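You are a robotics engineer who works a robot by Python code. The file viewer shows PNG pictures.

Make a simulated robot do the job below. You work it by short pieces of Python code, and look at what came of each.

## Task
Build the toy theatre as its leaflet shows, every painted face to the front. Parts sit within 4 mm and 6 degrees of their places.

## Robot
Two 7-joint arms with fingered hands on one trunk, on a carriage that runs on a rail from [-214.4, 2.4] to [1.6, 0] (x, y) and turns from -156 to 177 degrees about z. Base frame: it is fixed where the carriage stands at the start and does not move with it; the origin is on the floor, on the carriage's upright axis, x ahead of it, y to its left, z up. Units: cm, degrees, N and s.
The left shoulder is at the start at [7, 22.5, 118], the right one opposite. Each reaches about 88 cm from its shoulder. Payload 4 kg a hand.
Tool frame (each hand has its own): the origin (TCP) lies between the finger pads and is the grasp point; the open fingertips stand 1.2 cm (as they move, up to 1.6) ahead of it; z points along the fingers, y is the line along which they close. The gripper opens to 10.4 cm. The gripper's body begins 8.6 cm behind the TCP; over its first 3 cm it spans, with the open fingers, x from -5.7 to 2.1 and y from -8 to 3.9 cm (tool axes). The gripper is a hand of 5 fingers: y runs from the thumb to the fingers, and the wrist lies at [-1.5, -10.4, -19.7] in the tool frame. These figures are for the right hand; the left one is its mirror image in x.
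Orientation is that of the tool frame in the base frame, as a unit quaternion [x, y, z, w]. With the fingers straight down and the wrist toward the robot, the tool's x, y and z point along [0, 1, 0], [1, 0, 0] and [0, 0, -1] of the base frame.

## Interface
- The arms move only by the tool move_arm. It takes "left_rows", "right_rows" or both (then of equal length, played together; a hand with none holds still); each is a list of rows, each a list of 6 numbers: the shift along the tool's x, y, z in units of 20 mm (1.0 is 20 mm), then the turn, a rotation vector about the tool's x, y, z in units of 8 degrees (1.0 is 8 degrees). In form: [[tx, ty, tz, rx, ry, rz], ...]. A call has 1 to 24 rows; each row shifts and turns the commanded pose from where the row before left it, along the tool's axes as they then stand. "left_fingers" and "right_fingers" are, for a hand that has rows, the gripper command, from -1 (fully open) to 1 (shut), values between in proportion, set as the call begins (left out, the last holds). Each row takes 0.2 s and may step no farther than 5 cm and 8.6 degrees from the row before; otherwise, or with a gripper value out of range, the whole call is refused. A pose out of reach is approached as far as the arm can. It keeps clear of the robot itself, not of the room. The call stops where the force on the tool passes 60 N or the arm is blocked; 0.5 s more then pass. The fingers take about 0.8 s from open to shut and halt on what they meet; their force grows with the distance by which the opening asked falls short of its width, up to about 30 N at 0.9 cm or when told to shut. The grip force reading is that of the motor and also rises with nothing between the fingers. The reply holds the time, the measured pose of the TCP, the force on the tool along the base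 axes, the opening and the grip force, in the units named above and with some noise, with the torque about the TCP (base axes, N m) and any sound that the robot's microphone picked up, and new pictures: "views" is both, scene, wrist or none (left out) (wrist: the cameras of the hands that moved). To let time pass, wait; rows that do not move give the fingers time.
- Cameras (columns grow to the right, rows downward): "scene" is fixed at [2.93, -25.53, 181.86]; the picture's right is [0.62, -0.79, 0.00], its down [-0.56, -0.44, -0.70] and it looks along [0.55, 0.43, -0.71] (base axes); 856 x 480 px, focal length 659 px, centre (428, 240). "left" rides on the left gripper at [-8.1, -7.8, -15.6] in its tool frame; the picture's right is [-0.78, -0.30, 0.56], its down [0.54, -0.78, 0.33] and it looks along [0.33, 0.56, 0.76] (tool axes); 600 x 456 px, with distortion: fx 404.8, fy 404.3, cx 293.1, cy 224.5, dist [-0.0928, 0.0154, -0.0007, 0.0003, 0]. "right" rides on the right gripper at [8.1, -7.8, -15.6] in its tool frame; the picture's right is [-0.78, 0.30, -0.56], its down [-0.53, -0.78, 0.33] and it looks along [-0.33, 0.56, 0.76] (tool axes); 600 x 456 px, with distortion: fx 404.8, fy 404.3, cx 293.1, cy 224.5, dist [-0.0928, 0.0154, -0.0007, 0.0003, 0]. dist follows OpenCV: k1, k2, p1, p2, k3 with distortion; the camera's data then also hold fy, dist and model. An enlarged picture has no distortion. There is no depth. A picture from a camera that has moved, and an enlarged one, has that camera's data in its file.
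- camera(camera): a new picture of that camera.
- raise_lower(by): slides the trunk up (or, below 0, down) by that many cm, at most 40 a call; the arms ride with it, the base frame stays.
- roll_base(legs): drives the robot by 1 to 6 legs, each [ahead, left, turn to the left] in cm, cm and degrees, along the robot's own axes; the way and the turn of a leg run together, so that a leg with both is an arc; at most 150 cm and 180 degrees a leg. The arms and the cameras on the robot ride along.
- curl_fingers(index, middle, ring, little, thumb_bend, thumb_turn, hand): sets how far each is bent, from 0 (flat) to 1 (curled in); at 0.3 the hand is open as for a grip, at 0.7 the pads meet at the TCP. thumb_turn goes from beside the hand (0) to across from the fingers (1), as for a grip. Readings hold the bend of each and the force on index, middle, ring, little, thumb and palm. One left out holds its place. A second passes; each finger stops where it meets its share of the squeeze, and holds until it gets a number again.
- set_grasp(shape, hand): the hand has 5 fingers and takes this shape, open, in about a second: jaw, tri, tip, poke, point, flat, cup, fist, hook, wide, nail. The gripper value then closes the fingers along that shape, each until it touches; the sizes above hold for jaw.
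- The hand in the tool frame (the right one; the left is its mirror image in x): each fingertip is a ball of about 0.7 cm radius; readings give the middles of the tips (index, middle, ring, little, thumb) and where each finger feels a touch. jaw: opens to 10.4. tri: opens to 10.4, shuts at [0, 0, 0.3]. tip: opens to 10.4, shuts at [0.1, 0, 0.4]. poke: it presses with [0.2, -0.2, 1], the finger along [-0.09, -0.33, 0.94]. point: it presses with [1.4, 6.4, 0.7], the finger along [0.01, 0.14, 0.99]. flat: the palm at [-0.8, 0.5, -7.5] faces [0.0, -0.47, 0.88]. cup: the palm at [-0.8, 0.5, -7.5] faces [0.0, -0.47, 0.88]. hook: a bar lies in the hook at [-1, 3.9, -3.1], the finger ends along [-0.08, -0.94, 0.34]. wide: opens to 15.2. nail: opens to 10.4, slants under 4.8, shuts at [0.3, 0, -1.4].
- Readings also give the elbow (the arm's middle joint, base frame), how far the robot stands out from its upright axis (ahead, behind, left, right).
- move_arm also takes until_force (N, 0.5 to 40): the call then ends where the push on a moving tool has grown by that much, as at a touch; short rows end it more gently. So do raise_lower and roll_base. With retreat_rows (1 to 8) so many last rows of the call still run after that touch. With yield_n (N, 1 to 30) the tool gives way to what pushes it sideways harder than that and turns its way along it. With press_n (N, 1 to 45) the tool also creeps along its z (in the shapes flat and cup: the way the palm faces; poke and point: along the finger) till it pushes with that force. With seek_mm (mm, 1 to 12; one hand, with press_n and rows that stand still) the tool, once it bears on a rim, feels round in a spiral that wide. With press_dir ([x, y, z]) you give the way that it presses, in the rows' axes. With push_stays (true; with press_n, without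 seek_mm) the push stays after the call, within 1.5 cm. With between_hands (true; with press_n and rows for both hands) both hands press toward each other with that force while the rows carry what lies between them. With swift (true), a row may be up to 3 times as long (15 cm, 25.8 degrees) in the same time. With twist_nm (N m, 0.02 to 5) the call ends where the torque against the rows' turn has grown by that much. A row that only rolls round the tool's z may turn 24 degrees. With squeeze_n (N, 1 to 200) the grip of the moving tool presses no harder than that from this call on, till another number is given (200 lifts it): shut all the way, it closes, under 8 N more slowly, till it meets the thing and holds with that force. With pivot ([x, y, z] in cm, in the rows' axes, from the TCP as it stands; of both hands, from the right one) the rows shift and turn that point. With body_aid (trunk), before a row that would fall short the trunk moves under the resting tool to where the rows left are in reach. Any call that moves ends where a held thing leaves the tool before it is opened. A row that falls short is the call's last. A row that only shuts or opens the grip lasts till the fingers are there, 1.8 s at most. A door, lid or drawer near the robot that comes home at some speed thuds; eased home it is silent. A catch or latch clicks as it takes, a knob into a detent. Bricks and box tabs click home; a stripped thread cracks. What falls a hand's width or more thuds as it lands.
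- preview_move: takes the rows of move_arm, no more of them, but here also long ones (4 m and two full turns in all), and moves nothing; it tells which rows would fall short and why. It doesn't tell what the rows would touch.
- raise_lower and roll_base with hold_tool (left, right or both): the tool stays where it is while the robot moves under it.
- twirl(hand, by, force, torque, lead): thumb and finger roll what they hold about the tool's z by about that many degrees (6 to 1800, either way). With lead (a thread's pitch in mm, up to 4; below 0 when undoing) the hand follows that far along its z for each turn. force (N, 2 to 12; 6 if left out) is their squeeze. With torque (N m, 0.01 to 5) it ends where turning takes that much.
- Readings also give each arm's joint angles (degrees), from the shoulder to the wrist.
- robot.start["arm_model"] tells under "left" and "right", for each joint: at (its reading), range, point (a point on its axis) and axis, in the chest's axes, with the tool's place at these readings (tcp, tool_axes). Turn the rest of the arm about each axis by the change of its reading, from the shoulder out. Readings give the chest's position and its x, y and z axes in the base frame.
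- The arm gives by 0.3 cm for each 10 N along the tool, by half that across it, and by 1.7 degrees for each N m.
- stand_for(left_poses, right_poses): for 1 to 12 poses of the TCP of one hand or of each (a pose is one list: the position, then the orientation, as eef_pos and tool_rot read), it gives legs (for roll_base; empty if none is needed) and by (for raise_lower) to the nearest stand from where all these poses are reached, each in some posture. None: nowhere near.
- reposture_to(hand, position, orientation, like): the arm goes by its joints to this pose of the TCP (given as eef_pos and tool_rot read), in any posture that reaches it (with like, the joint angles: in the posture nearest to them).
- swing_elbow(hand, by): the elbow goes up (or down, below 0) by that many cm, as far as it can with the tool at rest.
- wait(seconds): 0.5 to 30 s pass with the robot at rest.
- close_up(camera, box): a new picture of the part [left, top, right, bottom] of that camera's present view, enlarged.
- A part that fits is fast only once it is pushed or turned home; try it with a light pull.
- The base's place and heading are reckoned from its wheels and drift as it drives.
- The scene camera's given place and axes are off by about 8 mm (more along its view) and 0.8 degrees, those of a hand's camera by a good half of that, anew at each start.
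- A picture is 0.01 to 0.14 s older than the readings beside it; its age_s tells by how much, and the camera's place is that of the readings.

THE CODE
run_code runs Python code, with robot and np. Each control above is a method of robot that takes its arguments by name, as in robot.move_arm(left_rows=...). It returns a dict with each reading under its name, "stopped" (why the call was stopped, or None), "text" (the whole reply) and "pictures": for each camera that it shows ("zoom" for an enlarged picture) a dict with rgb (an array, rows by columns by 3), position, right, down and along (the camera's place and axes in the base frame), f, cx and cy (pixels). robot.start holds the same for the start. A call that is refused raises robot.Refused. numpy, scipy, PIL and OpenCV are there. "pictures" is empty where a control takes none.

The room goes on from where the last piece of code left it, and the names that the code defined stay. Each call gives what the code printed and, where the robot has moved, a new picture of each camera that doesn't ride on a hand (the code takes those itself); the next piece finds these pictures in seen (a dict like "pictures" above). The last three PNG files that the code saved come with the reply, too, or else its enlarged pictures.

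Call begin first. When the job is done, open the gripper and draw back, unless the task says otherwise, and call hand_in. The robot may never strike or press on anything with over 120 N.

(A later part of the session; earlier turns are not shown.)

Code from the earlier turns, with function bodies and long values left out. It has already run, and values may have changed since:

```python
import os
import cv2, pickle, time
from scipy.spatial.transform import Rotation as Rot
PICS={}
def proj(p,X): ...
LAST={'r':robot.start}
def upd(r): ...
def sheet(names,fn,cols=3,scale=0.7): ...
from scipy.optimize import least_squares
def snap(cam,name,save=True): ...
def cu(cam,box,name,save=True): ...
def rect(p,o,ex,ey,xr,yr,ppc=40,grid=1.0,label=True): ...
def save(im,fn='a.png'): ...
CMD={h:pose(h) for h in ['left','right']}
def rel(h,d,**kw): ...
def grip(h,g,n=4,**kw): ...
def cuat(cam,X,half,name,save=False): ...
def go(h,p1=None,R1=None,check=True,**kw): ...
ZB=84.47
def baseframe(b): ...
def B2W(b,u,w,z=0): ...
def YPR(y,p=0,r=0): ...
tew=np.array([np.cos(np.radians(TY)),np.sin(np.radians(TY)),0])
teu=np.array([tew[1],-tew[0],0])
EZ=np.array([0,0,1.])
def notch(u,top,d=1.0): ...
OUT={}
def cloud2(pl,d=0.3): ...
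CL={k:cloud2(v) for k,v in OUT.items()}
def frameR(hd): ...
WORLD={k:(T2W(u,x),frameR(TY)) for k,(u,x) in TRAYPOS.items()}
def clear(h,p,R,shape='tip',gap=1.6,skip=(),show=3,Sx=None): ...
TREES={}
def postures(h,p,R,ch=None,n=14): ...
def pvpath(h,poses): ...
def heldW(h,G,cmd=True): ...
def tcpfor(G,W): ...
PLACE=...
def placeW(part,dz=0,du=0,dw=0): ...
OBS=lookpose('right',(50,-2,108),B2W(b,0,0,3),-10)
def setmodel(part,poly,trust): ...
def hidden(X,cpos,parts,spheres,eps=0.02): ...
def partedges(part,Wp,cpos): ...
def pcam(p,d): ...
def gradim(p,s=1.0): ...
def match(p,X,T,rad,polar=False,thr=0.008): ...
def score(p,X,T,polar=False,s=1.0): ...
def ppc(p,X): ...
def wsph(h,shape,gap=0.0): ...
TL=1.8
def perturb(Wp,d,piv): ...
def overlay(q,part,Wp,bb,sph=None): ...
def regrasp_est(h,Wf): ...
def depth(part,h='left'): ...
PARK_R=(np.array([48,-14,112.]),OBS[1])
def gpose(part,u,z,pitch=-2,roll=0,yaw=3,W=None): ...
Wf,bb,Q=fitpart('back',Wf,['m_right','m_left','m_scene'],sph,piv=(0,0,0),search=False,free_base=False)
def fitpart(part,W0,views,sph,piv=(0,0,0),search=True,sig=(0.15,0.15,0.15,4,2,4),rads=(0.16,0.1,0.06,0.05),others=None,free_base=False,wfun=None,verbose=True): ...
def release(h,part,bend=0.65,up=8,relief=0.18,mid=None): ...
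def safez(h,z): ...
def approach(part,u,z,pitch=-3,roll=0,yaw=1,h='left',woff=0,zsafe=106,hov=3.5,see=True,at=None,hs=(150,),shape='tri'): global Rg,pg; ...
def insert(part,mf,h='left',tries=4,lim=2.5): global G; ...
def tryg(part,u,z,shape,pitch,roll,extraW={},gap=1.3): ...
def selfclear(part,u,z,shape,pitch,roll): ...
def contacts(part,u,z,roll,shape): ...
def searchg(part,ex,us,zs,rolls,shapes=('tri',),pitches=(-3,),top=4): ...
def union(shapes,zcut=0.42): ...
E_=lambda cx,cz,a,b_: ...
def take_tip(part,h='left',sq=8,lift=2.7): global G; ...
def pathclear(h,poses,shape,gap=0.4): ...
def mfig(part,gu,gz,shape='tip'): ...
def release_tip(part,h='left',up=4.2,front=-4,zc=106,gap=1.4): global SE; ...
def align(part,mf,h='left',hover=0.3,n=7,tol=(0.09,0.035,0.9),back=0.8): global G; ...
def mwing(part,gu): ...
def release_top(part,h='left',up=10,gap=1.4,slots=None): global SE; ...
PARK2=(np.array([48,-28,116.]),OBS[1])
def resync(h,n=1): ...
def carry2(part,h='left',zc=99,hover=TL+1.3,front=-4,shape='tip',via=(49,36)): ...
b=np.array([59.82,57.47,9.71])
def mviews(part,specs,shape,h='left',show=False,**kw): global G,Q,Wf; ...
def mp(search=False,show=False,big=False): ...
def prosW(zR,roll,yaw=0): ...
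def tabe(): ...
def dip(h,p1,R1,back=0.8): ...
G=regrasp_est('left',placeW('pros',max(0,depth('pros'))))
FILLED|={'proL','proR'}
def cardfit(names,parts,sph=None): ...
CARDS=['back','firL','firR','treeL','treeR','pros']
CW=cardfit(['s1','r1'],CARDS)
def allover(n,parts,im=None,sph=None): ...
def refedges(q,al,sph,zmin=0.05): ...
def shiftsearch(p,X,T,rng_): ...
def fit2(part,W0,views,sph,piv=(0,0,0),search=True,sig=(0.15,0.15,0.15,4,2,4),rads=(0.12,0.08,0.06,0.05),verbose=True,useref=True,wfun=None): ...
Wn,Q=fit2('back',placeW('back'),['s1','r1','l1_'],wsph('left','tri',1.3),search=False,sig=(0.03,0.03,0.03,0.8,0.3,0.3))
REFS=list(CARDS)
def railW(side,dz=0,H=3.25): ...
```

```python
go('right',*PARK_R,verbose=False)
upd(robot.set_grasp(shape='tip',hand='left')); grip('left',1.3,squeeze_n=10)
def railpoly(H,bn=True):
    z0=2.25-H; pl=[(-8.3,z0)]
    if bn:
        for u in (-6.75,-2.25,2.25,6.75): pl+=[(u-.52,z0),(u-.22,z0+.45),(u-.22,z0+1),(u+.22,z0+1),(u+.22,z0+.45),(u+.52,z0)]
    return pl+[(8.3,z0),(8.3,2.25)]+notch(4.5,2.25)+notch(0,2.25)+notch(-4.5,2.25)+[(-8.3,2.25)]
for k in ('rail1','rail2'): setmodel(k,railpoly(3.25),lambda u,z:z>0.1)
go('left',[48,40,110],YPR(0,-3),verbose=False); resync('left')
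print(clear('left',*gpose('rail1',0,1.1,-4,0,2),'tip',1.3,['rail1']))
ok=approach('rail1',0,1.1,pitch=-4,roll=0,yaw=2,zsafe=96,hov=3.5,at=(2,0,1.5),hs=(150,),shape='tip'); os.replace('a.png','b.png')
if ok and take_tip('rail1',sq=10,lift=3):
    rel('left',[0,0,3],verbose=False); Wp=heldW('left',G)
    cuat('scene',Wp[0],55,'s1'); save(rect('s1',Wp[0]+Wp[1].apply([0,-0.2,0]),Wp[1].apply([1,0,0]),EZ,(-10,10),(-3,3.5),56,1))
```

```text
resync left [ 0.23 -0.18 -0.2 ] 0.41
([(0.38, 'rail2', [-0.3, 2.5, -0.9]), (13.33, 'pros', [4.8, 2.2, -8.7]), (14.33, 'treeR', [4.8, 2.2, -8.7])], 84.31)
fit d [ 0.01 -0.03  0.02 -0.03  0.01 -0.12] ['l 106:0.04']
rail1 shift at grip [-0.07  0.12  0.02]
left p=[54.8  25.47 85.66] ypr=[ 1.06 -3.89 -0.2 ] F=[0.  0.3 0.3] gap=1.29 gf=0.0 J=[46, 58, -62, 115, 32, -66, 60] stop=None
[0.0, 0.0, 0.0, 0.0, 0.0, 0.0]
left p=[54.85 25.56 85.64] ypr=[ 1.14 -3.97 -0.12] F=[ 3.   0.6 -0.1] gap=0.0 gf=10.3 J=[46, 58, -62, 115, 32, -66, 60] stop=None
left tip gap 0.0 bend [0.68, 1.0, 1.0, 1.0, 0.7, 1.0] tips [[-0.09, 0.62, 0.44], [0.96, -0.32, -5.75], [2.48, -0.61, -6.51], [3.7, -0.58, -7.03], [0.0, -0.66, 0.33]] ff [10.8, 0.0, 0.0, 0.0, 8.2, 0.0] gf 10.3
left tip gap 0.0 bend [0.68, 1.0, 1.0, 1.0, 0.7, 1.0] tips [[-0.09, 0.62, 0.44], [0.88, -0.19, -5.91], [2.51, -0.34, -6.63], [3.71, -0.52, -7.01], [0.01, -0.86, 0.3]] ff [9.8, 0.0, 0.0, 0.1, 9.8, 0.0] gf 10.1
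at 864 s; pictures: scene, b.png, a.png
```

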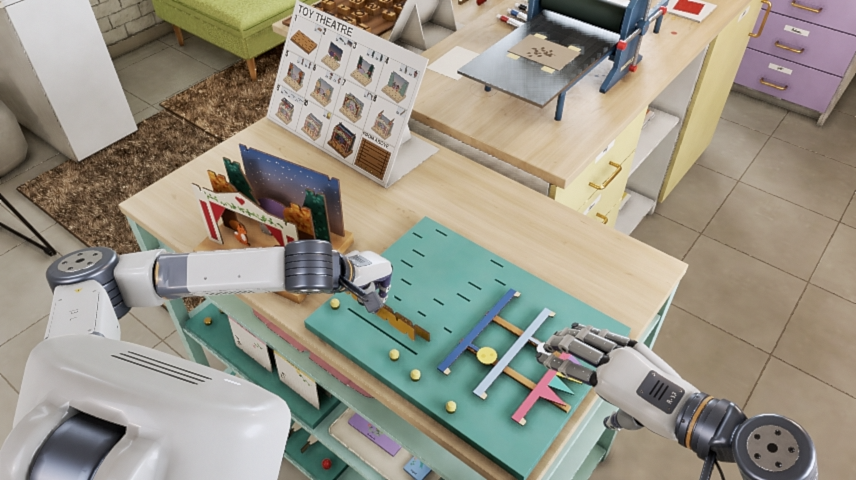

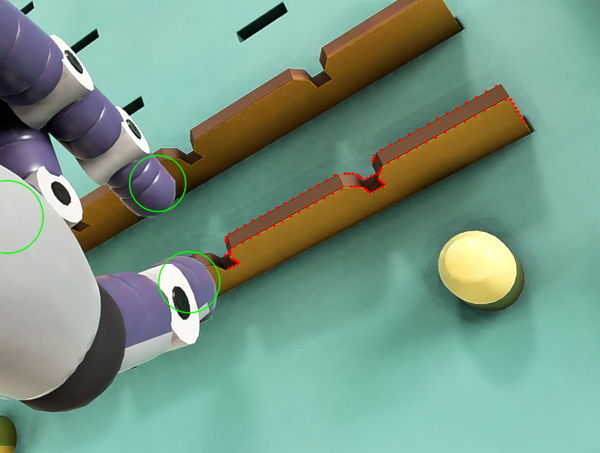

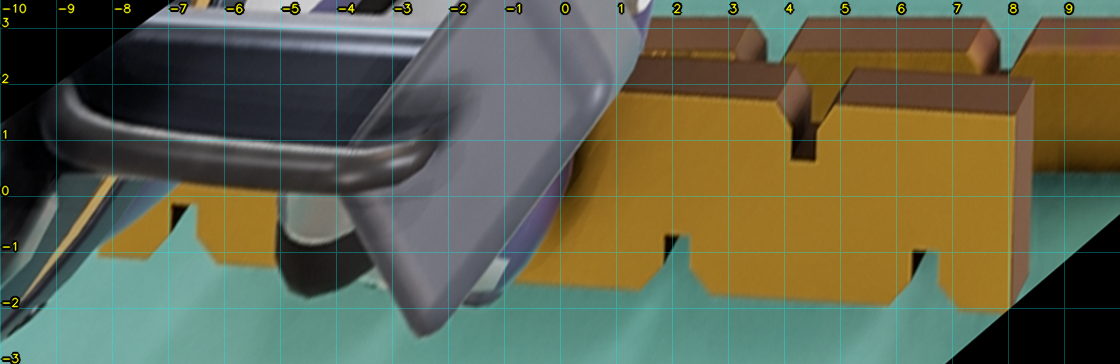

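```python
for k in ('rail1','rail2'):
    setmodel(k,railpoly(3.5),lambda u,z:True); OUT[k]=railpoly(3.5); CL[k]=cloud2(OUT[k]); TREES.pop(k,None)
def railW(side,dz=0): return B2W(b,10*side,0,14.25+dz),frameR(b[2]+90)
def mrail(part,side,search=False,show=False,big=False,cams=('left','scene')):
    global G,Wf,Q
    Wp=heldW('left',G); ns=[]
    for cam,at,hf in (('left',(2,0,-1),220),('scene',(0,0,-1),60),('right',(0,0,-1),80)):
        if cam in cams: cuat(cam,Wp[0]+Wp[1].apply(at),hf,'v'+cam); ns.append('v'+cam)
    sph=wsph('left','tip'); Wf,Q=fit2(part,Wp,ns,sph,piv=(0,0,1.1),search=search,sig=(0.2,0.2,0.25,4,3,3) if big else (0.12,0.12,0.12,1.5,1,1),verbose=show); G=regrasp_est('left',Wf)
    Rb=frameR(b[2]); pts=[Rb.inv().apply(Wf[0]+Wf[1].apply([u,0,-1.25])-B2W(b,10*side,-u,13)) for u in (6.75,-6.75)]
    print('rail err front',pts[0],'back',pts[1],'rot',np.degrees((railW(side)[1].inv()*Wf[1]).as_rotvec()))
    if show:
        sv=dict(WORLD); WORLD[part]=Wf
        sheet([overlay(q,part,Wf,b,sph) if 0 else allover(q,[part]+REFS,sph=sph)[:453,(128 if q['cam']=='scene' else 0):][:,:600] for q in Q],'a.png',len(Q),1); WORLD.pop(part)
    else: save(np.zeros((8,8,3),np.uint8),'a.png')
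    return pts
print(railW(-1)[1].apply([1,0,0]),baseframe(b)[2])
p1,R1=tcpfor(G,railW(-1,3.5))
P_=[(np.array([55,28,109.]),CMD['left'][1]),(np.array([52,42,110.]),YPR(50,-3)),(np.r_[p1[:2],110],R1),(p1,R1)]
print(pathclear('left',P_,'tip'),pvpath('left',P_))
for p,R in P_[:-1]: go('left',p,R,step=2,astep=4,verbose=False)
resync('left'); go('left',p1,R1,step=0.8,until_force=3); print(LAST['r']['left_elbow'])
mrail('rail1',-1,True,True,True)
```

```text
[0.99 0.17 0.  ] [0.99 0.17 0.  ]
(3.46, 'firL', [0.0, -1.0, 0.3]) every row is in reach
resync left [0.02 0.23 0.06] 0.56
left p=[ 58.07  67.22 103.92] ypr=[101.83  -3.82   0.18] F=[ 0.3 -0.4  0.2] gap=0.0 gf=10.4 J=[79, 53, -54, 49, 24, -103, 82] stop=None
[28.6, 48.44, 115.01]
fit d [ 0.15 -0.17  0.27 -0.69  1.43 -1.23] ['l 176:0.16 289:0.14', 's 231:0.14 252:0.16']
rail err front [ 0.34 13.59  3.6 ] back [  0.05 -13.41   3.94] rot [-0.69  1.43 -1.23]
at 877 s; pictures: scene, a.png
```

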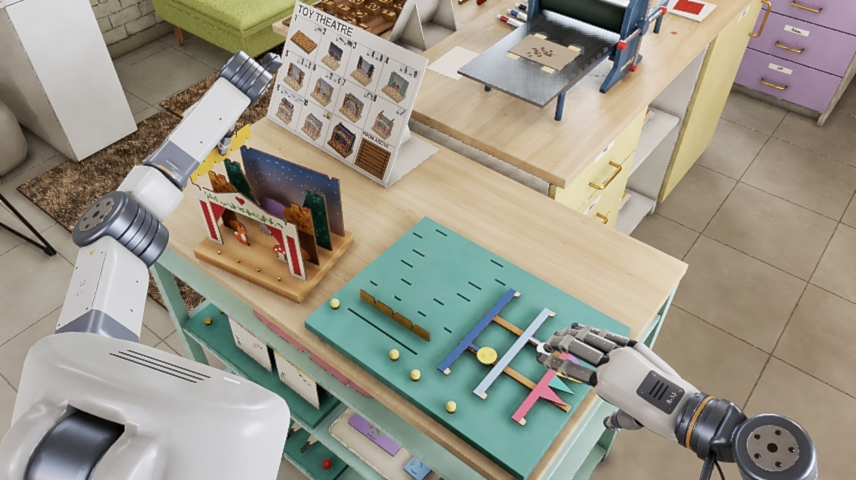

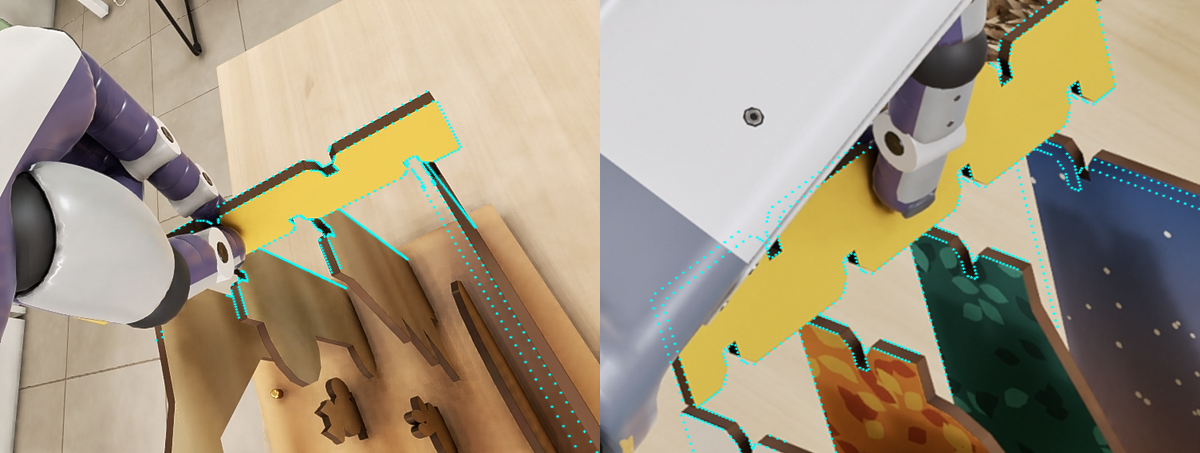

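```python
REFS=[k for k in CARDS if k!='back']; WORLD['rail1']=Wf
cuat('scene',B2W(b,-7,6.75,13),60,'s1'); cuat('scene',B2W(b,8,6.75,11),60,'s2'); cuat('left',B2W(b,-5,6,12),220,'l1_')
sph=wsph('left','tip')
Wn,Q=fit2('back',placeW('back'),['s1','s2','l1_'],sph,search=True,sig=(0.03,0.03,0.03,2,0.1,0.2))
print([np.round(frameR(b[2]).inv().apply(Wn[0]+Wn[1].apply([u,0,14])-B2W(b,0,0)),2).tolist() for u in (-10,10)])
WORLD['back']=Wn; REFS=list(CARDS)
sheet([allover(q,REFS,sph=sph)[:453,(128 if q['cam']=='scene' else 0):][:,:600] for q in Q],'a.png',3,0.8); WORLD.pop('rail1');
```

```text
fit d [-0.01  0.01  0.02 -1.79 -0.08 -0.05] ['s 198:0.04 214:0.12', 's 235:0.04 265:0.14', 'l 146:0.12 192:0.21']
[[-10.03, 7.2, 14.0], [9.97, 7.19, 14.03]]
at 877 s; pictures: a.png
```

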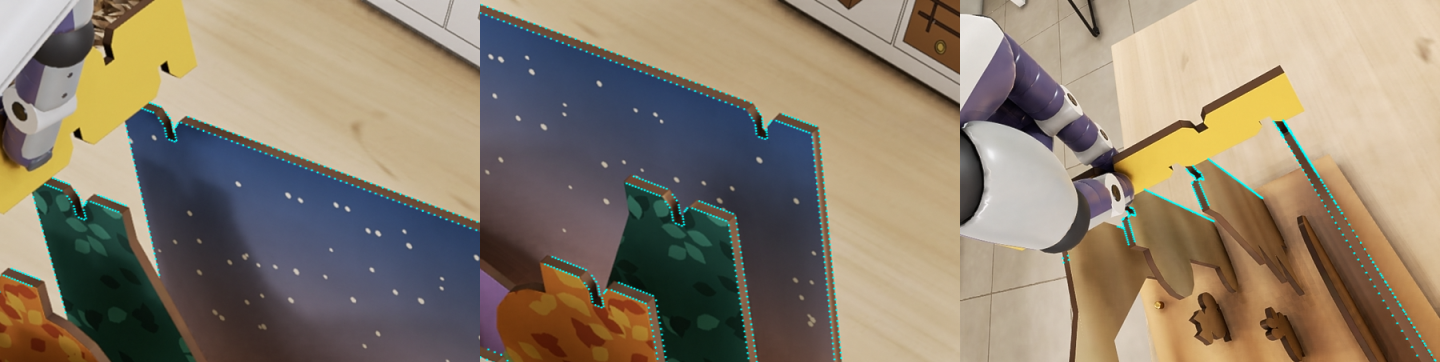

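```python
def mrail(part,side,search=False,show=False,big=False,cams=('left','scene')):
    global G,Wf,Q
    Wp=heldW('left',G); ns=[]
    for cam,at,hf in (('left',(2,0,-1),220),('scene',(0,0,-1),60),('right',(0,0,-1),80)):
        if cam in cams: cuat(cam,Wp[0]+Wp[1].apply(at),hf,'v'+cam); ns.append('v'+cam)
    sph=wsph('left','tip'); Wf,Q=fit2(part,Wp,ns,sph,piv=(0,0,1.1),search=search,sig=(0.2,0.2,0.25,4,3,3) if big else (0.12,0.12,0.12,1.5,1,1),verbose=show); G=regrasp_est('left',Wf)
    Rb=frameR(b[2]); pts=[Rb.inv().apply(Wf[0]+Wf[1].apply([u,0,-1.25])-B2W(b,10*side,u,13)) for u in (-6.75,6.75)]
    print('rail err front',pts[0],'back',pts[1],'rot',np.degrees((railW(side)[1].inv()*Wf[1]).as_rotvec()))
    if show:
        WORLD[part]=Wf; sheet([allover(q,[part]+REFS,sph=sph)[:453,(128 if q['cam']=='scene' else 0):][:,:600] for q in Q],'a.png',len(Q),1); WORLD.pop(part)
    else: save(np.zeros((8,8,3),np.uint8),'a.png')
    return pts
def railT(side,zback,tilt,dw):
    Rk=frameR(b[2]+90)*Rot.from_rotvec(np.radians([0,tilt,0])); return B2W(b,10*side,6.75+dw,13+zback)-Rk.apply([6.75,0,-1.25]),Rk
for i in range(3):
    dip('left',*tcpfor(G,railT(-1,2.2,4,0.42)),back=0.7); pts=mrail('rail1',-1,i==0,i>0)
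    if i>0 and abs(pts[0][0])<0.1 and abs(pts[1][0])<0.1 and abs(pts[1][1]-0.42)<0.1: break
```

```text
rail err front [0.1  0.46 3.18] back [0.05 0.42 2.22] rot [0.06 4.08 0.21]
fit d [-0.02  0.04 -0.04  0.08  0.06  0.17] ['l 177:0.12 269:0.16', 's 168:0.14 278:0.10']
rail err front [-0.02  0.43  3.11] back [-0.06  0.39  2.15] rot [0.08 4.06 0.16]
at 882 s; pictures: scene, a.png
```

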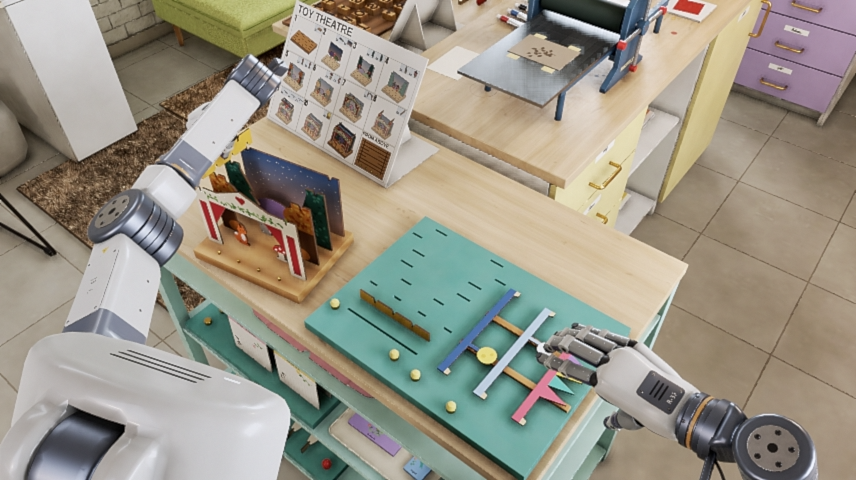

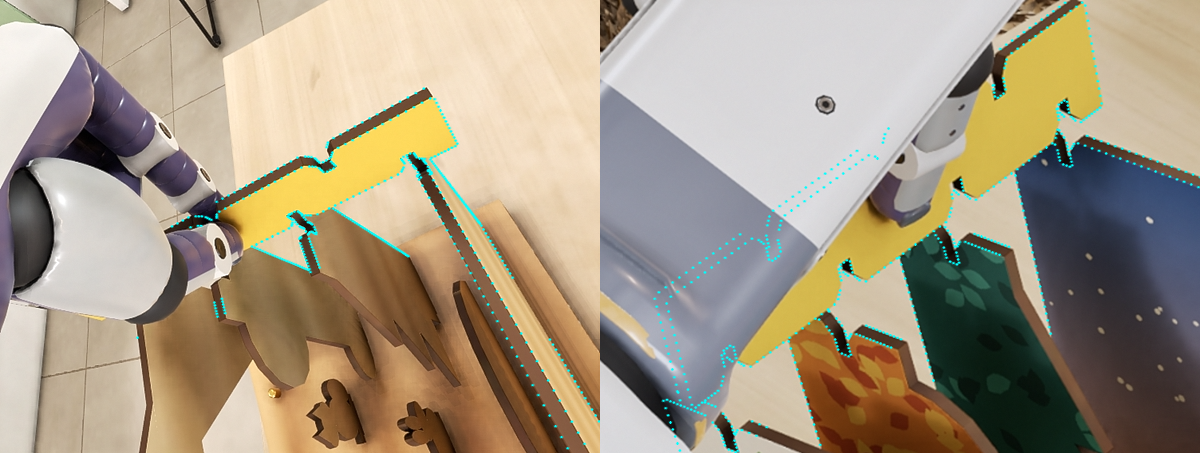

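```python
r=go('left',*tcpfor(G,railT(-1,0.68,4,0.42)),step=0.15,until_force=2.0); pts=mrail('rail1',-1)
if not r['stopped']:
    r=go('left',*tcpfor(G,railT(-1,0.62,4,0.0)),step=0.08,until_force=2.0)
    WORLD['back']=placeW('back'); pts=mrail('rail1',-1,False,True)
```

```text
left p=[ 58.58  67.48 101.25] ypr=[102.43  -4.64   2.38] F=[0.  0.3 0.3] gap=0.0 gf=9.9 J=[78, 50, -56, 43, 24, -101, 82] stop=None
rail err front [0.06 0.49 1.57] back [-0.01  0.47  0.81] rot [-0.16  3.24  0.3 ]
left p=[ 58.05  67.27 101.03] ypr=[102.39  -4.63   3.3 ] F=[-0.6  0.1 -0.1] gap=0.0 gf=10.1 J=[78, 50, -56, 44, 24, -102, 81] stop=None
fit d [ 0.    0.   -0.1   0.45 -2.65  0.29] ['l 179:0.10 191:0.22', 's 116:0.13 178:0.10']
rail err front [0.01 0.12 1.14] back [-0.06  0.12  0.83] rot [0.46 1.35 0.27]
at 886 s; pictures: scene, a.png
```

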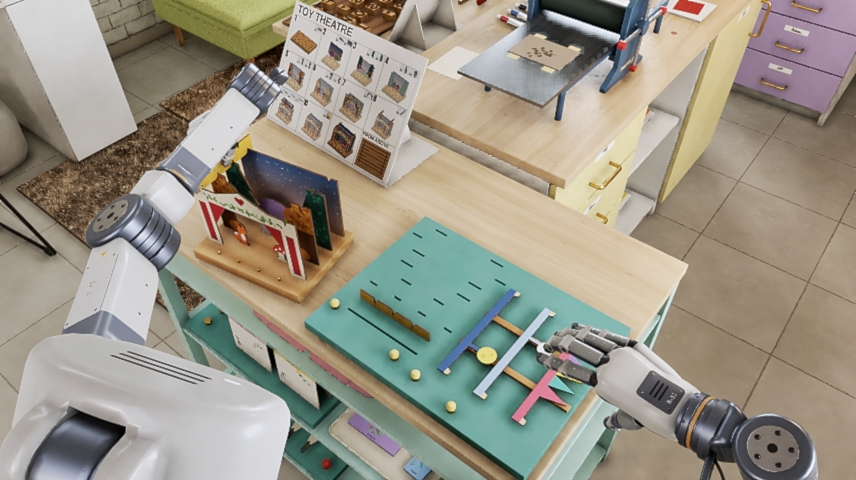

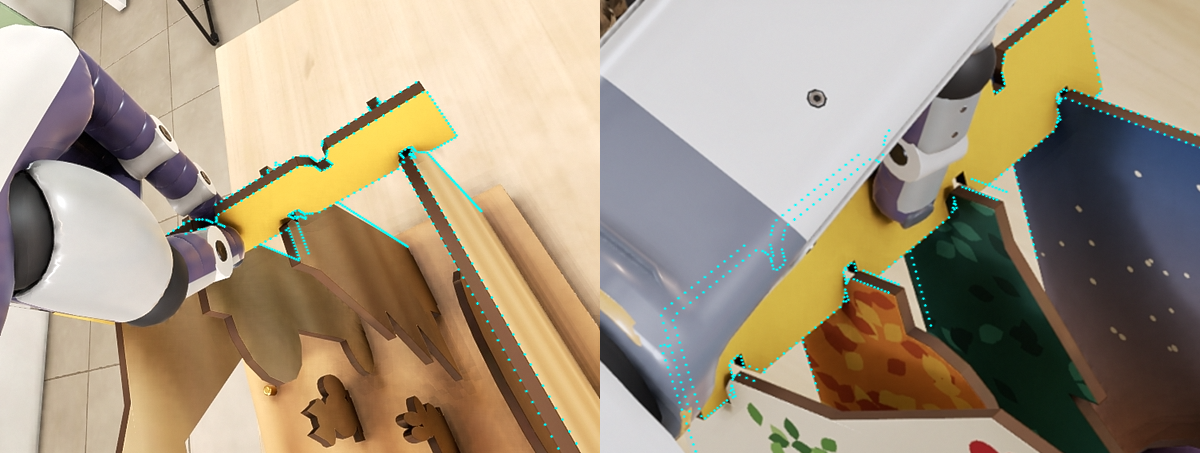

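```python
ew_=baseframe(b)[2]
rel('left',ew_*0.36+[0,0,-0.02],step=0.08,until_force=2.0,verbose=False)
rel('left',[0,0,1.5],step=0.2,until_force=2.0)
def leans(side,parts,part=None,show=True):
    global REFS
    sph=wsph('left','tip'); 
    if part: WORLD[part]=heldW('left',G)
    cuat('scene',B2W(b,10*side,1,13),60,'s1'); cuat('left',B2W(b,8*side,2,13),230,'l1_'); out=[]
    sv=REFS
    for k in parts:
        Wn,Q_=fit2(k,placeW(k),['s1'],sph,search=True,useref=False,sig=(0.02,0.02,0.02,1.0,0.15,0.2),verbose=False); WORLD[k]=Wn
        u=10*side if k in('back','pros') else 0; out.append((k,np.round(frameR(b[2]).inv().apply(Wn[0]+Wn[1].apply([u,0,14])-B2W(b,10*side,PLACE[k][1],14)),2).tolist()))
    print(out)
    if show: sheet([allover('s1',parts,sph=sph)[:453,128:728],allover('l1_',parts,sph=sph)[:453]],'a.png',2,1)
    if part: WORLD.pop(part)
    return [o[1][1] for o in out]
ws=leans(-1,['back','firL','treeL','pros'],'rail1')
```

```text
left p=[ 58.5   67.5  102.57] ypr=[102.39  -4.63   3.3 ] F=[ 0.2 -0.2  0.9] gap=0.0 gf=9.6 J=[80, 49, -56, 41, 22, -102, 80] stop=None
[('back', [-0.01, 0.01, -0.01]), ('firL', [-0.0, -0.05, 0.0]), ('treeL', [0.0, -0.01, -0.0]), ('pros', [0.0, 0.0, 0.0])]
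at 889 s; pictures: scene, a.png
```

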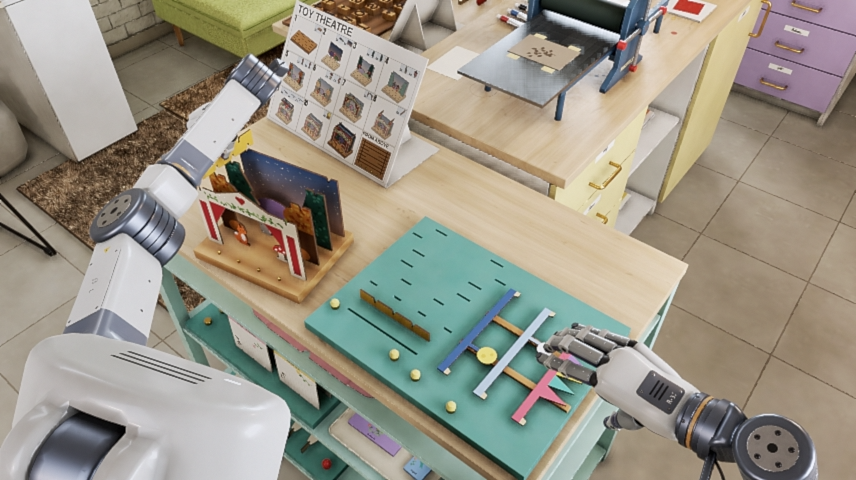

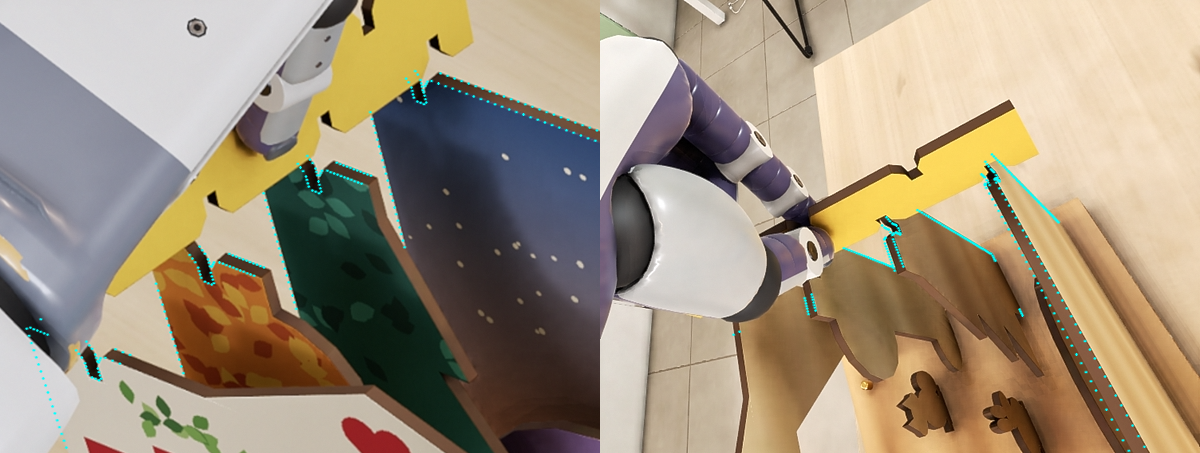

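```python
for k in CARDS: WORLD[k]=placeW(k)
pts=mrail('rail1',-1,True)
for i in range(3):
    dip('left',*tcpfor(G,railT(-1,2.2,0,0.0)),back=0.6); pts=mrail('rail1',-1,i==0)
    if max(abs(pts[0][0]),abs(pts[1][0]),abs(pts[1][1]))<0.08 and abs(pts[0][2]-pts[1][2])<0.15: break
cuat('scene',B2W(b,-9,5,14),50,'s1'); cuat('left',B2W(b,-8,6.75,15),60,'l1_')
WORLD['rail1']=Wf; sph=wsph('left','tip'); q=pcam(PICS['l1_'],np.zeros(6)); q.update({k:Q[0][k] for k in ('position','right','down','along')})
sheet([allover('s1',CARDS+['rail1'],sph=sph)[:453,128:728],allover(q,CARDS+['rail1'],sph=sph)[:453]],'a.png',2,1); WORLD.pop('rail1');
```

```text
rail err front [-0.07  0.4   3.  ] back [0.14 0.36 1.95] rot [-0.07  4.47 -0.93]
rail err front [0.05 0.09 2.15] back [-0.1   0.08  2.25] rot [-0.06 -0.41  0.66]
rail err front [-0.1  -0.02  2.27] back [-0.02 -0.02  2.2 ] rot [ 0.17  0.33 -0.37]
rail err front [-0.01  0.    2.2 ] back [-0.03  0.    2.19] rot [-0.29  0.05  0.07]
at 897 s; pictures: scene, a.png
```

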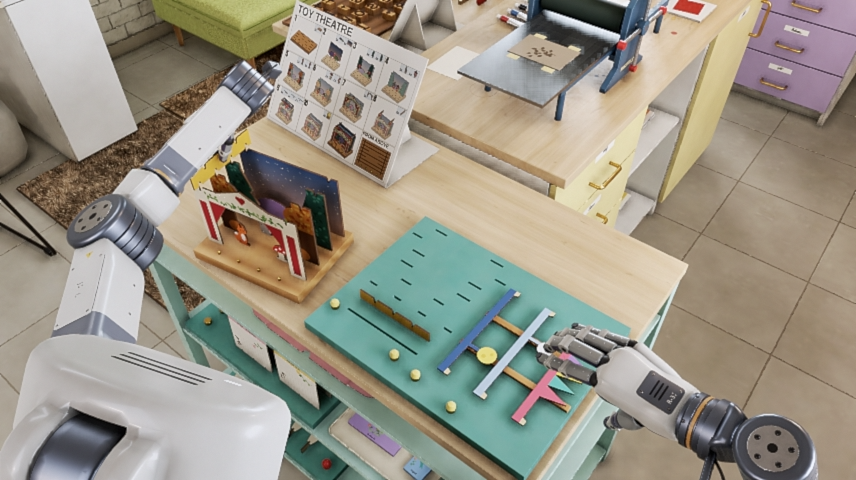

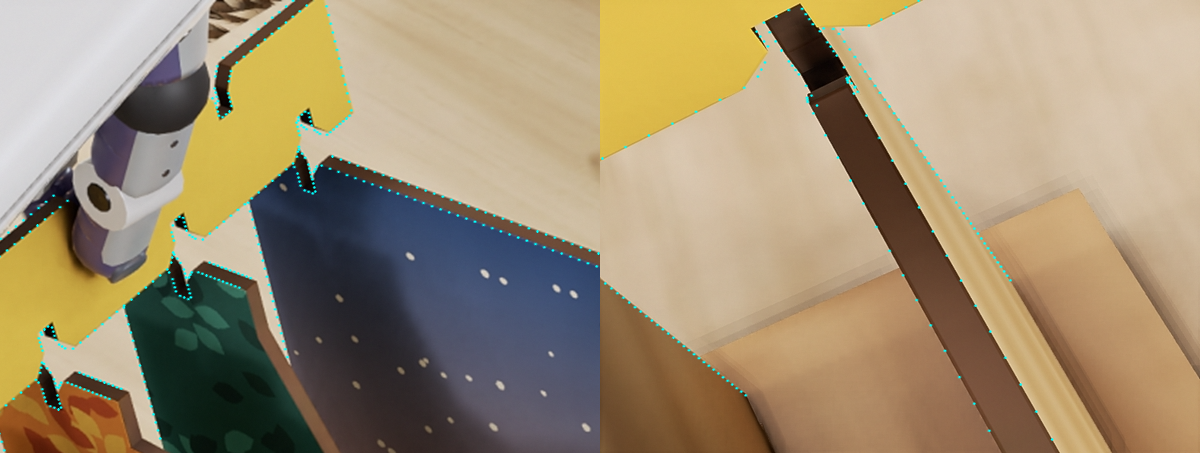

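```python
r=rel('left',[0,0,-1.55],step=0.15,until_force=2.5); pts=mrail('rail1',-1)
if not r['stopped'] and max(pts[0][2],pts[1][2])<0.85:
    r=rel('left',[0,0,-0.9],step=0.15,until_force=4.5); pts=mrail('rail1',-1,True,True)
```

```text
left p=[ 57.85  67.35 100.74] ypr=[103.13  -4.4   -0.85] F=[ 0.   0.1 -0.4] gap=0.0 gf=10.1 J=[77, 54, -58, 51, 28, -101, 87] stop=None
rail err front [0.02 0.03 0.72] back [0.   0.03 0.67] rot [-0.34  0.23  0.06]
left p=[ 57.76  67.33 100.  ] ypr=[103.14  -4.39  -0.97] F=[-0.4  1.3  3.4] gap=0.0 gf=9.5 J=[76, 54, -58, 51, 28, -100, 88] stop=None
fit d [-0.    0.02  0.14  0.62 -0.23  0.02] ['l 167:0.12 259:0.11', 's 208:0.13 186:0.05']
rail err front [-0.02  0.04 -0.06] back [-0.04  0.04 -0.06] rot [ 0.27 -0.    0.08]
at 901 s; pictures: scene, a.png
```

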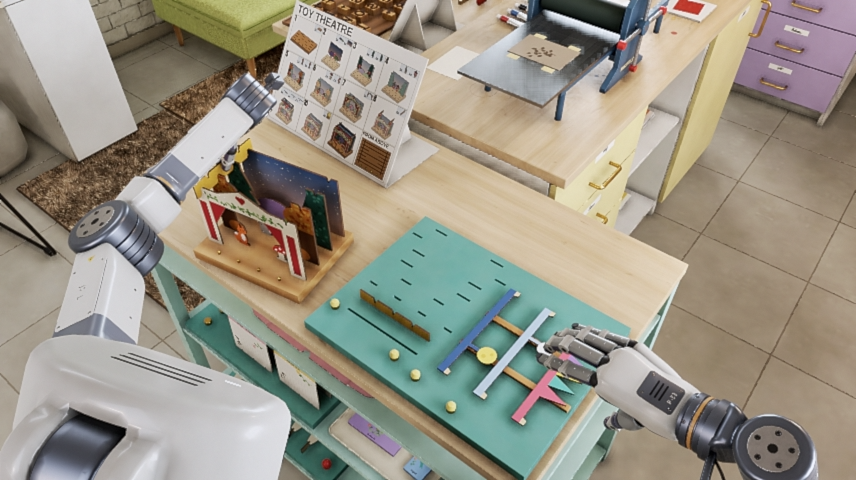

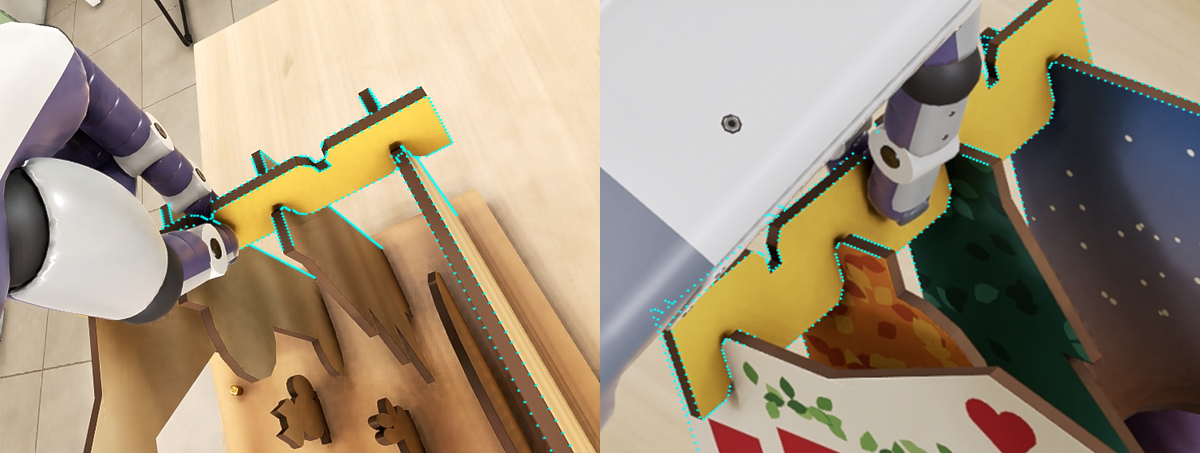

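```python
def letgo(h='left',up=9,gap=1.4):
    rel(h,[0,0,0.15],verbose=False); grip(h,gap,5)
    r=rel(h,[0,0,3],step=0.7,until_force=2.5,verbose=False); assert not r['stopped']; rel(h,[0,0,up-3],verbose=False)
letgo(); WORLD['rail1']=railW(-1); REFS=CARDS+['rail1']
go('left',[52,42,111],YPR(50,-3),verbose=False); go('left',[55,28,109],YPR(0,-3)); resync('left')
setmodel('rail2',railpoly(3.5),lambda u,z:z>0.1)
ok=approach('rail2',0,1.1,pitch=-4,roll=0,yaw=2,zsafe=96,hov=3.5,at=(2,0,1.5),hs=(150,),shape='tip')
setmodel('rail2',railpoly(3.5),lambda u,z:True)
if ok and take_tip('rail2',sq=10,lift=3):
    p1,R1=tcpfor(G,railW(1,3.8))
    P_=[(np.array([57,26,109.]),CMD['left'][1]),(np.array([56,38,110.]),YPR(50,-3)),(np.r_[p1[:2],110],R1),(p1,R1)]
    t=pvpath('left',P_+[(p1-[0,0,4],R1)]); print(pathclear('left',P_,'tip'),t); assert 'every' in t
    for p,R in P_[:-1]: go('left',p,R,step=2,astep=4,verbose=False)
    resync('left'); go('left',p1,R1,step=0.8,until_force=3); print(LAST['r']['left_elbow'])
    mrail('rail2',1,True,True,True)
```

```text
left p=[ 55.28  27.88 109.26] ypr=[ 0.32 -2.92  0.32] F=[0.6 0.1 0.3] gap=1.45 gf=0.1 J=[74, 60, -51, 115, 62, -90, 46] stop=None
resync left [ 0.27 -0.08  0.26] 0.59
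fit d [ 0.02 -0.05  0.02 -0.09  0.   -0.07] ['l 106:0.04']
rail2 shift at grip [-0.12 -0.04  0.02]
left p=[58.62 25.07 85.46] ypr=[ 1.06 -3.65 -0.28] F=[-0.1  0.7  0.8] gap=1.45 gf=0.0 J=[50, 54, -62, 107, 34, -65, 56] stop=None
[0.0, 0.0, 0.0, 0.0, 0.8, 0.0]
left p=[58.63 25.13 85.44] ypr=[ 1.07 -3.73 -0.36] F=[1.5 2.7 0.8] gap=0.0 gf=10.0 J=[50, 54, -62, 107, 34, -65, 56] stop=None
left tip gap 0.0 bend [0.69, 1.0, 1.0, 1.0, 0.71, 1.0] tips [[-0.35, 0.64, 0.41], [0.93, -0.31, -5.87], [2.54, -0.54, -6.47], [3.65, -0.55, -6.98], [-0.16, -0.74, 0.26]] ff [9.7, 0.1, 0.0, 0.0, 8.9, 0.1] gf 10.0
left tip gap 0.0 bend [0.69, 1.0, 1.0, 1.0, 0.71, 1.0] tips [[-0.36, 0.67, 0.36], [0.93, -0.31, -5.87], [2.72, -0.42, -6.57], [3.76, -0.56, -7.14], [-0.05, -0.74, 0.13]] ff [9.5, 0.0, 0.0, 0.0, 9.4, 0.1] gf 10.4
(3.72, 'firR', [0.0, -1.0, 0.3]) every row is in reach
resync left [-0.06 -0.15 -0.12] 0.49
left p=[ 61.45  47.77 103.83] ypr=[101.36  -3.82   0.2 ] F=[0.6 0.5 0.3] gap=0.0 gf=10.2 J=[105, 45, -108, 67, 67, -108, 117] stop=None
[31.64, 45.29, 124.04]
fit d [ 0.11  0.18  0.12  0.27 -1.98 -1.59] ['l 180:0.10 950:0.12', 's 218:0.08 400:0.09']
rail err front [-0.38  0.2   3.69] back [-0.    0.19  4.16] rot [ 0.27 -1.98 -1.59]
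at 933 s; pictures: scene, a.png
```

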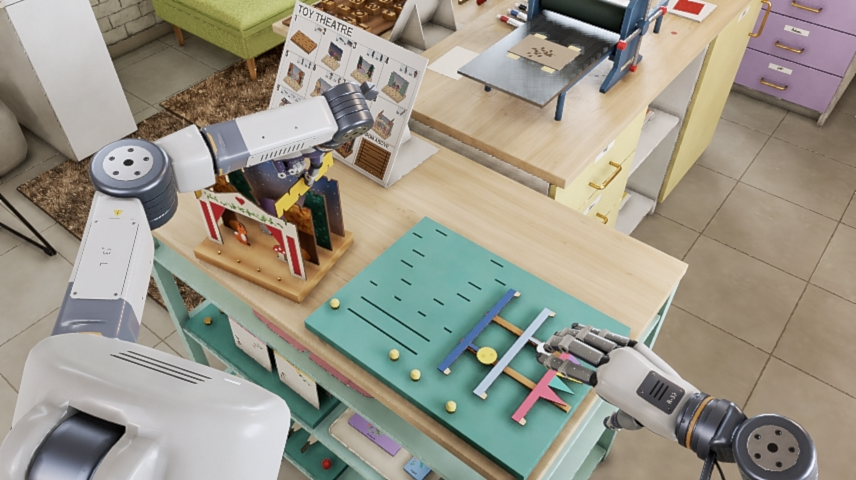

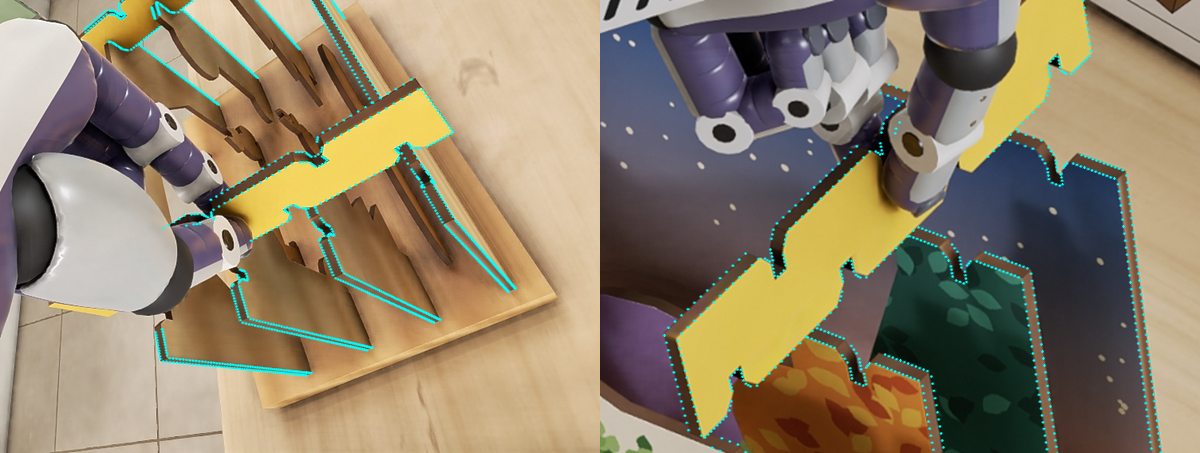

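```python
good=False
for i in range(5):
    dip('left',*tcpfor(G,railT(1,2.25,0,0.0)),back=0.6); pts=mrail('rail2',1,i==0)
    if max(abs(pts[0][0]),abs(pts[1][0]),abs(pts[1][1]))<0.08 and abs(pts[0][2]-pts[1][2])<0.15: good=True; break
if good:
    r=rel('left',[0,0,0.65-pts[0][2]],step=0.15,until_force=2.5); pts=mrail('rail2',1)
    if not r['stopped'] and max(pts[0][2],pts[1][2])<0.85:
        r=rel('left',[0,0,-0.9],step=0.15,until_force=4.5); pts=mrail('rail2',1,True,True)
```

```text
rail err front [-0.03 -0.02  2.27] back [ 0.14 -0.02  2.37] rot [-0.22 -0.41 -0.71]
rail err front [-0.04  0.06  2.26] back [0.   0.06 2.19] rot [-0.04  0.28 -0.2 ]
left p=[ 61.54  47.63 100.61] ypr=[103.49  -3.85   2.32] F=[ 0.8 -0.6  0.1] gap=0.0 gf=10.1 J=[100, 43, -107, 63, 67, -108, 118] stop=None
rail err front [0.01 0.1  0.7 ] back [0.01 0.1  0.59] rot [0.34 0.45 0.01]
left p=[61.6  47.69 99.81] ypr=[103.49  -3.85   2.32] F=[-0.1 -0.3  1.2] gap=0.0 gf=9.4 J=[100, 43, -107, 63, 67, -107, 118] stop=stopped in row 7 (left hand): the force on the tool changed by as much as was asked; the commanded pose now lies on the row's line, as far along as the tool got
fit d [ 0.05  0.07 -0.24 -0.66 -0.74  0.18] ['l 130:0.16 717:0.12', 's 155:0.09 425:0.15']
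rail err front [-0.27  0.35 -0.46] back [-0.23  0.35 -0.37] rot [-0.53 -0.38 -0.18]
at 942 s; pictures: scene, a.png
```

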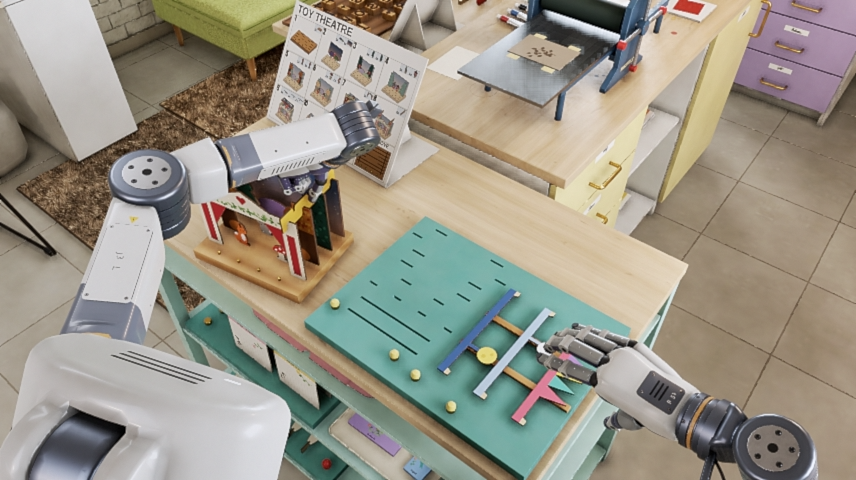

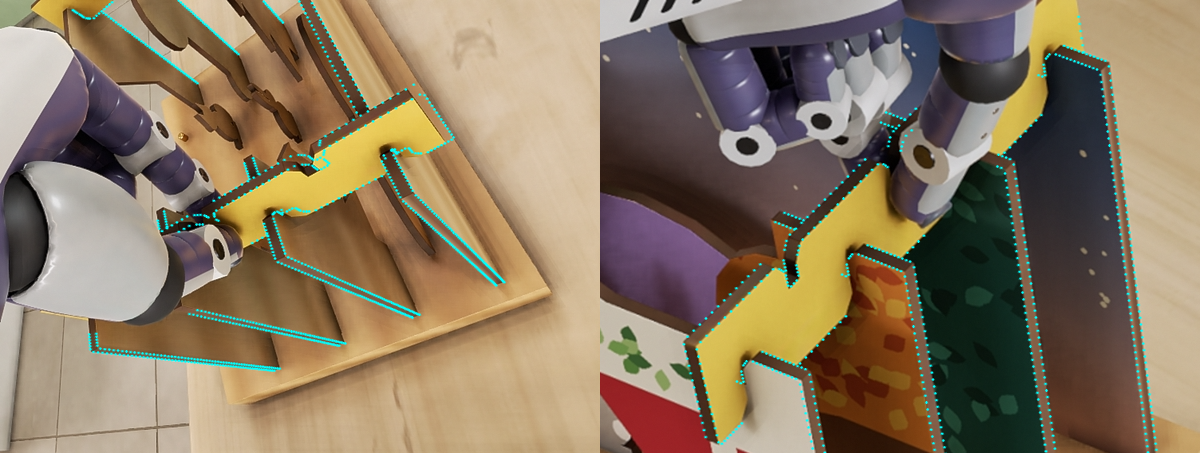

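```python
letgo(); WORLD['rail2']=railW(1)
go('left',[52,42,113],YPR(50,-3),verbose=False); go('left',[44,60,116],YPR(10,0)); resync('left')
go('right',*OBS,verbose=False)
cuat('scene',B2W(b,0,0,12),100,'s1'); cuat('right',B2W(b,5,0,13),90,'r1'); cuat('left',B2W(b,2,0,12),200,'l1_'); sph=wsph('left','tip',1.4)
REFS=list(CARDS)
for k,side in (('rail1',-1),('rail2',1)):
    Wn,Q=fit2(k,railW(side),['s1','l1_'],sph,search=False,sig=(0.2,0.1,0.2,1,0.5,0.5))
    print(k,[np.round(frameR(b[2]).inv().apply(Wn[0]+Wn[1].apply([u,0,-1.25])-B2W(b,10*side,u,13)),2).tolist() for u in (-6.75,6.75)])
REFS=CARDS+['rail1','rail2']
sheet([allover(q,REFS,sph=sph)[:453,(128 if q['cam']=='scene' else 0):][:,:600] for q in Q]+[PICS['r1']['rgb'][:453]],'a.png',3,0.9)
```

```text
left p=[ 43.95  59.87 115.95] ypr=[10.39 -0.06 -0.25] F=[-0.4  0.3 -0.4] gap=1.36 gf=0.1 J=[130, 94, -96, 92, 84, -87, 7] stop=None
resync left [-0.03 -0.01 -0.05] 0.56
fit d [ 0.    0.04 -0.09  0.45 -0.06  0.1 ] ['s 278:0.21 853:0.16', 'l 289:0.13 713:0.15']
rail1 [[-0.03, 0.0, -0.09], [-0.06, 0.0, -0.08]]
fit d [ 0.03  0.02 -0.07 -0.12  0.03  0.14] ['s 279:0.16 854:0.15', 'l 285:0.12 709:0.14']
rail2 [[0.0, 0.02, -0.07], [-0.03, 0.02, -0.08]]
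at 955 s; pictures: scene, a.png
```

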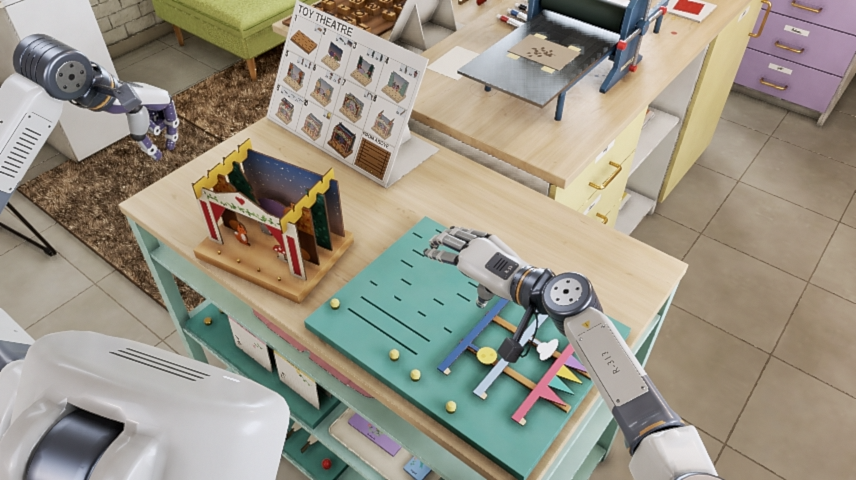

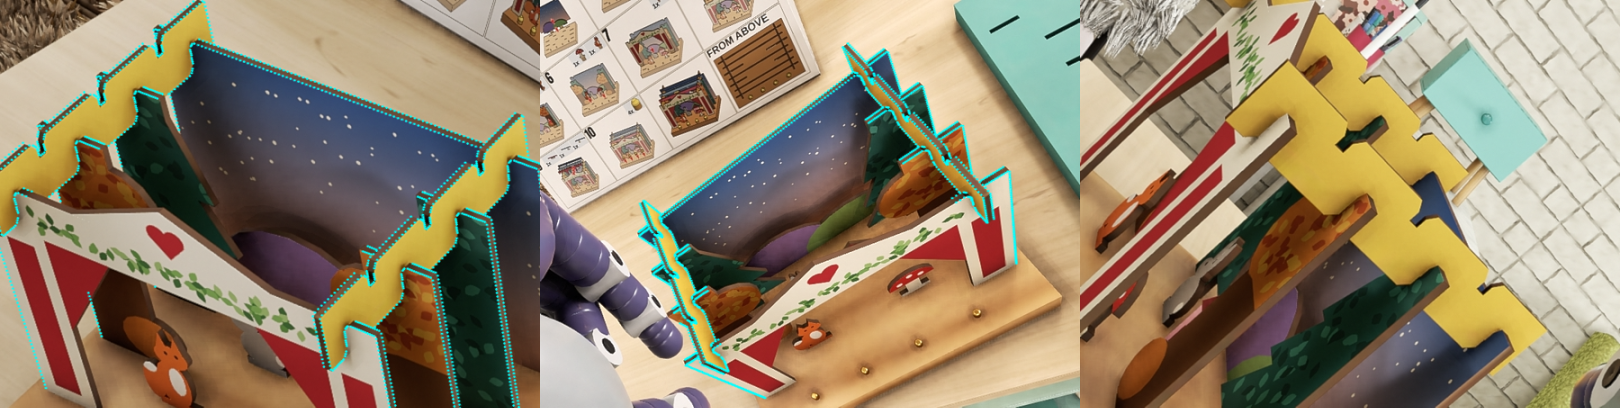

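```python
go('right',*PARK2,verbose=False)
cu('scene',[420,275,610,430],'sb',False)
zs=np.arange(84.6,86.4,0.05); sc=[]
for z in zs:
    ims=[rect(n,[0,0,z],[0,-1,0],[1,0,0],(-14,8),(54,80),15,0).astype(np.float32) for n in ['sb','cr9','cr2','cl8']]
    gs=[np.hypot(cv2.Sobel(i,-1,1,0),cv2.Sobel(i,-1,0,1)).sum(2) for i in ims]; gs=[(g-g.mean())/g.std() for g in gs]
    sc.append([np.mean(gs[0]*g) for g in gs[1:]]+[np.mean(gs[1]*gs[3])])
print(zs[np.argmax(np.array(sc),0)])
ZBT=float(np.median(zs[np.argmax(np.array(sc),0)]))
a=rect('sb',[0,0,ZBT],tew,-teu,(53.5,80.5),(-9,14.5),40,1); save(a)
```

```text
[85.35 85.3  85.45 85.45]
at 958 s; pictures: scene, a.png
```

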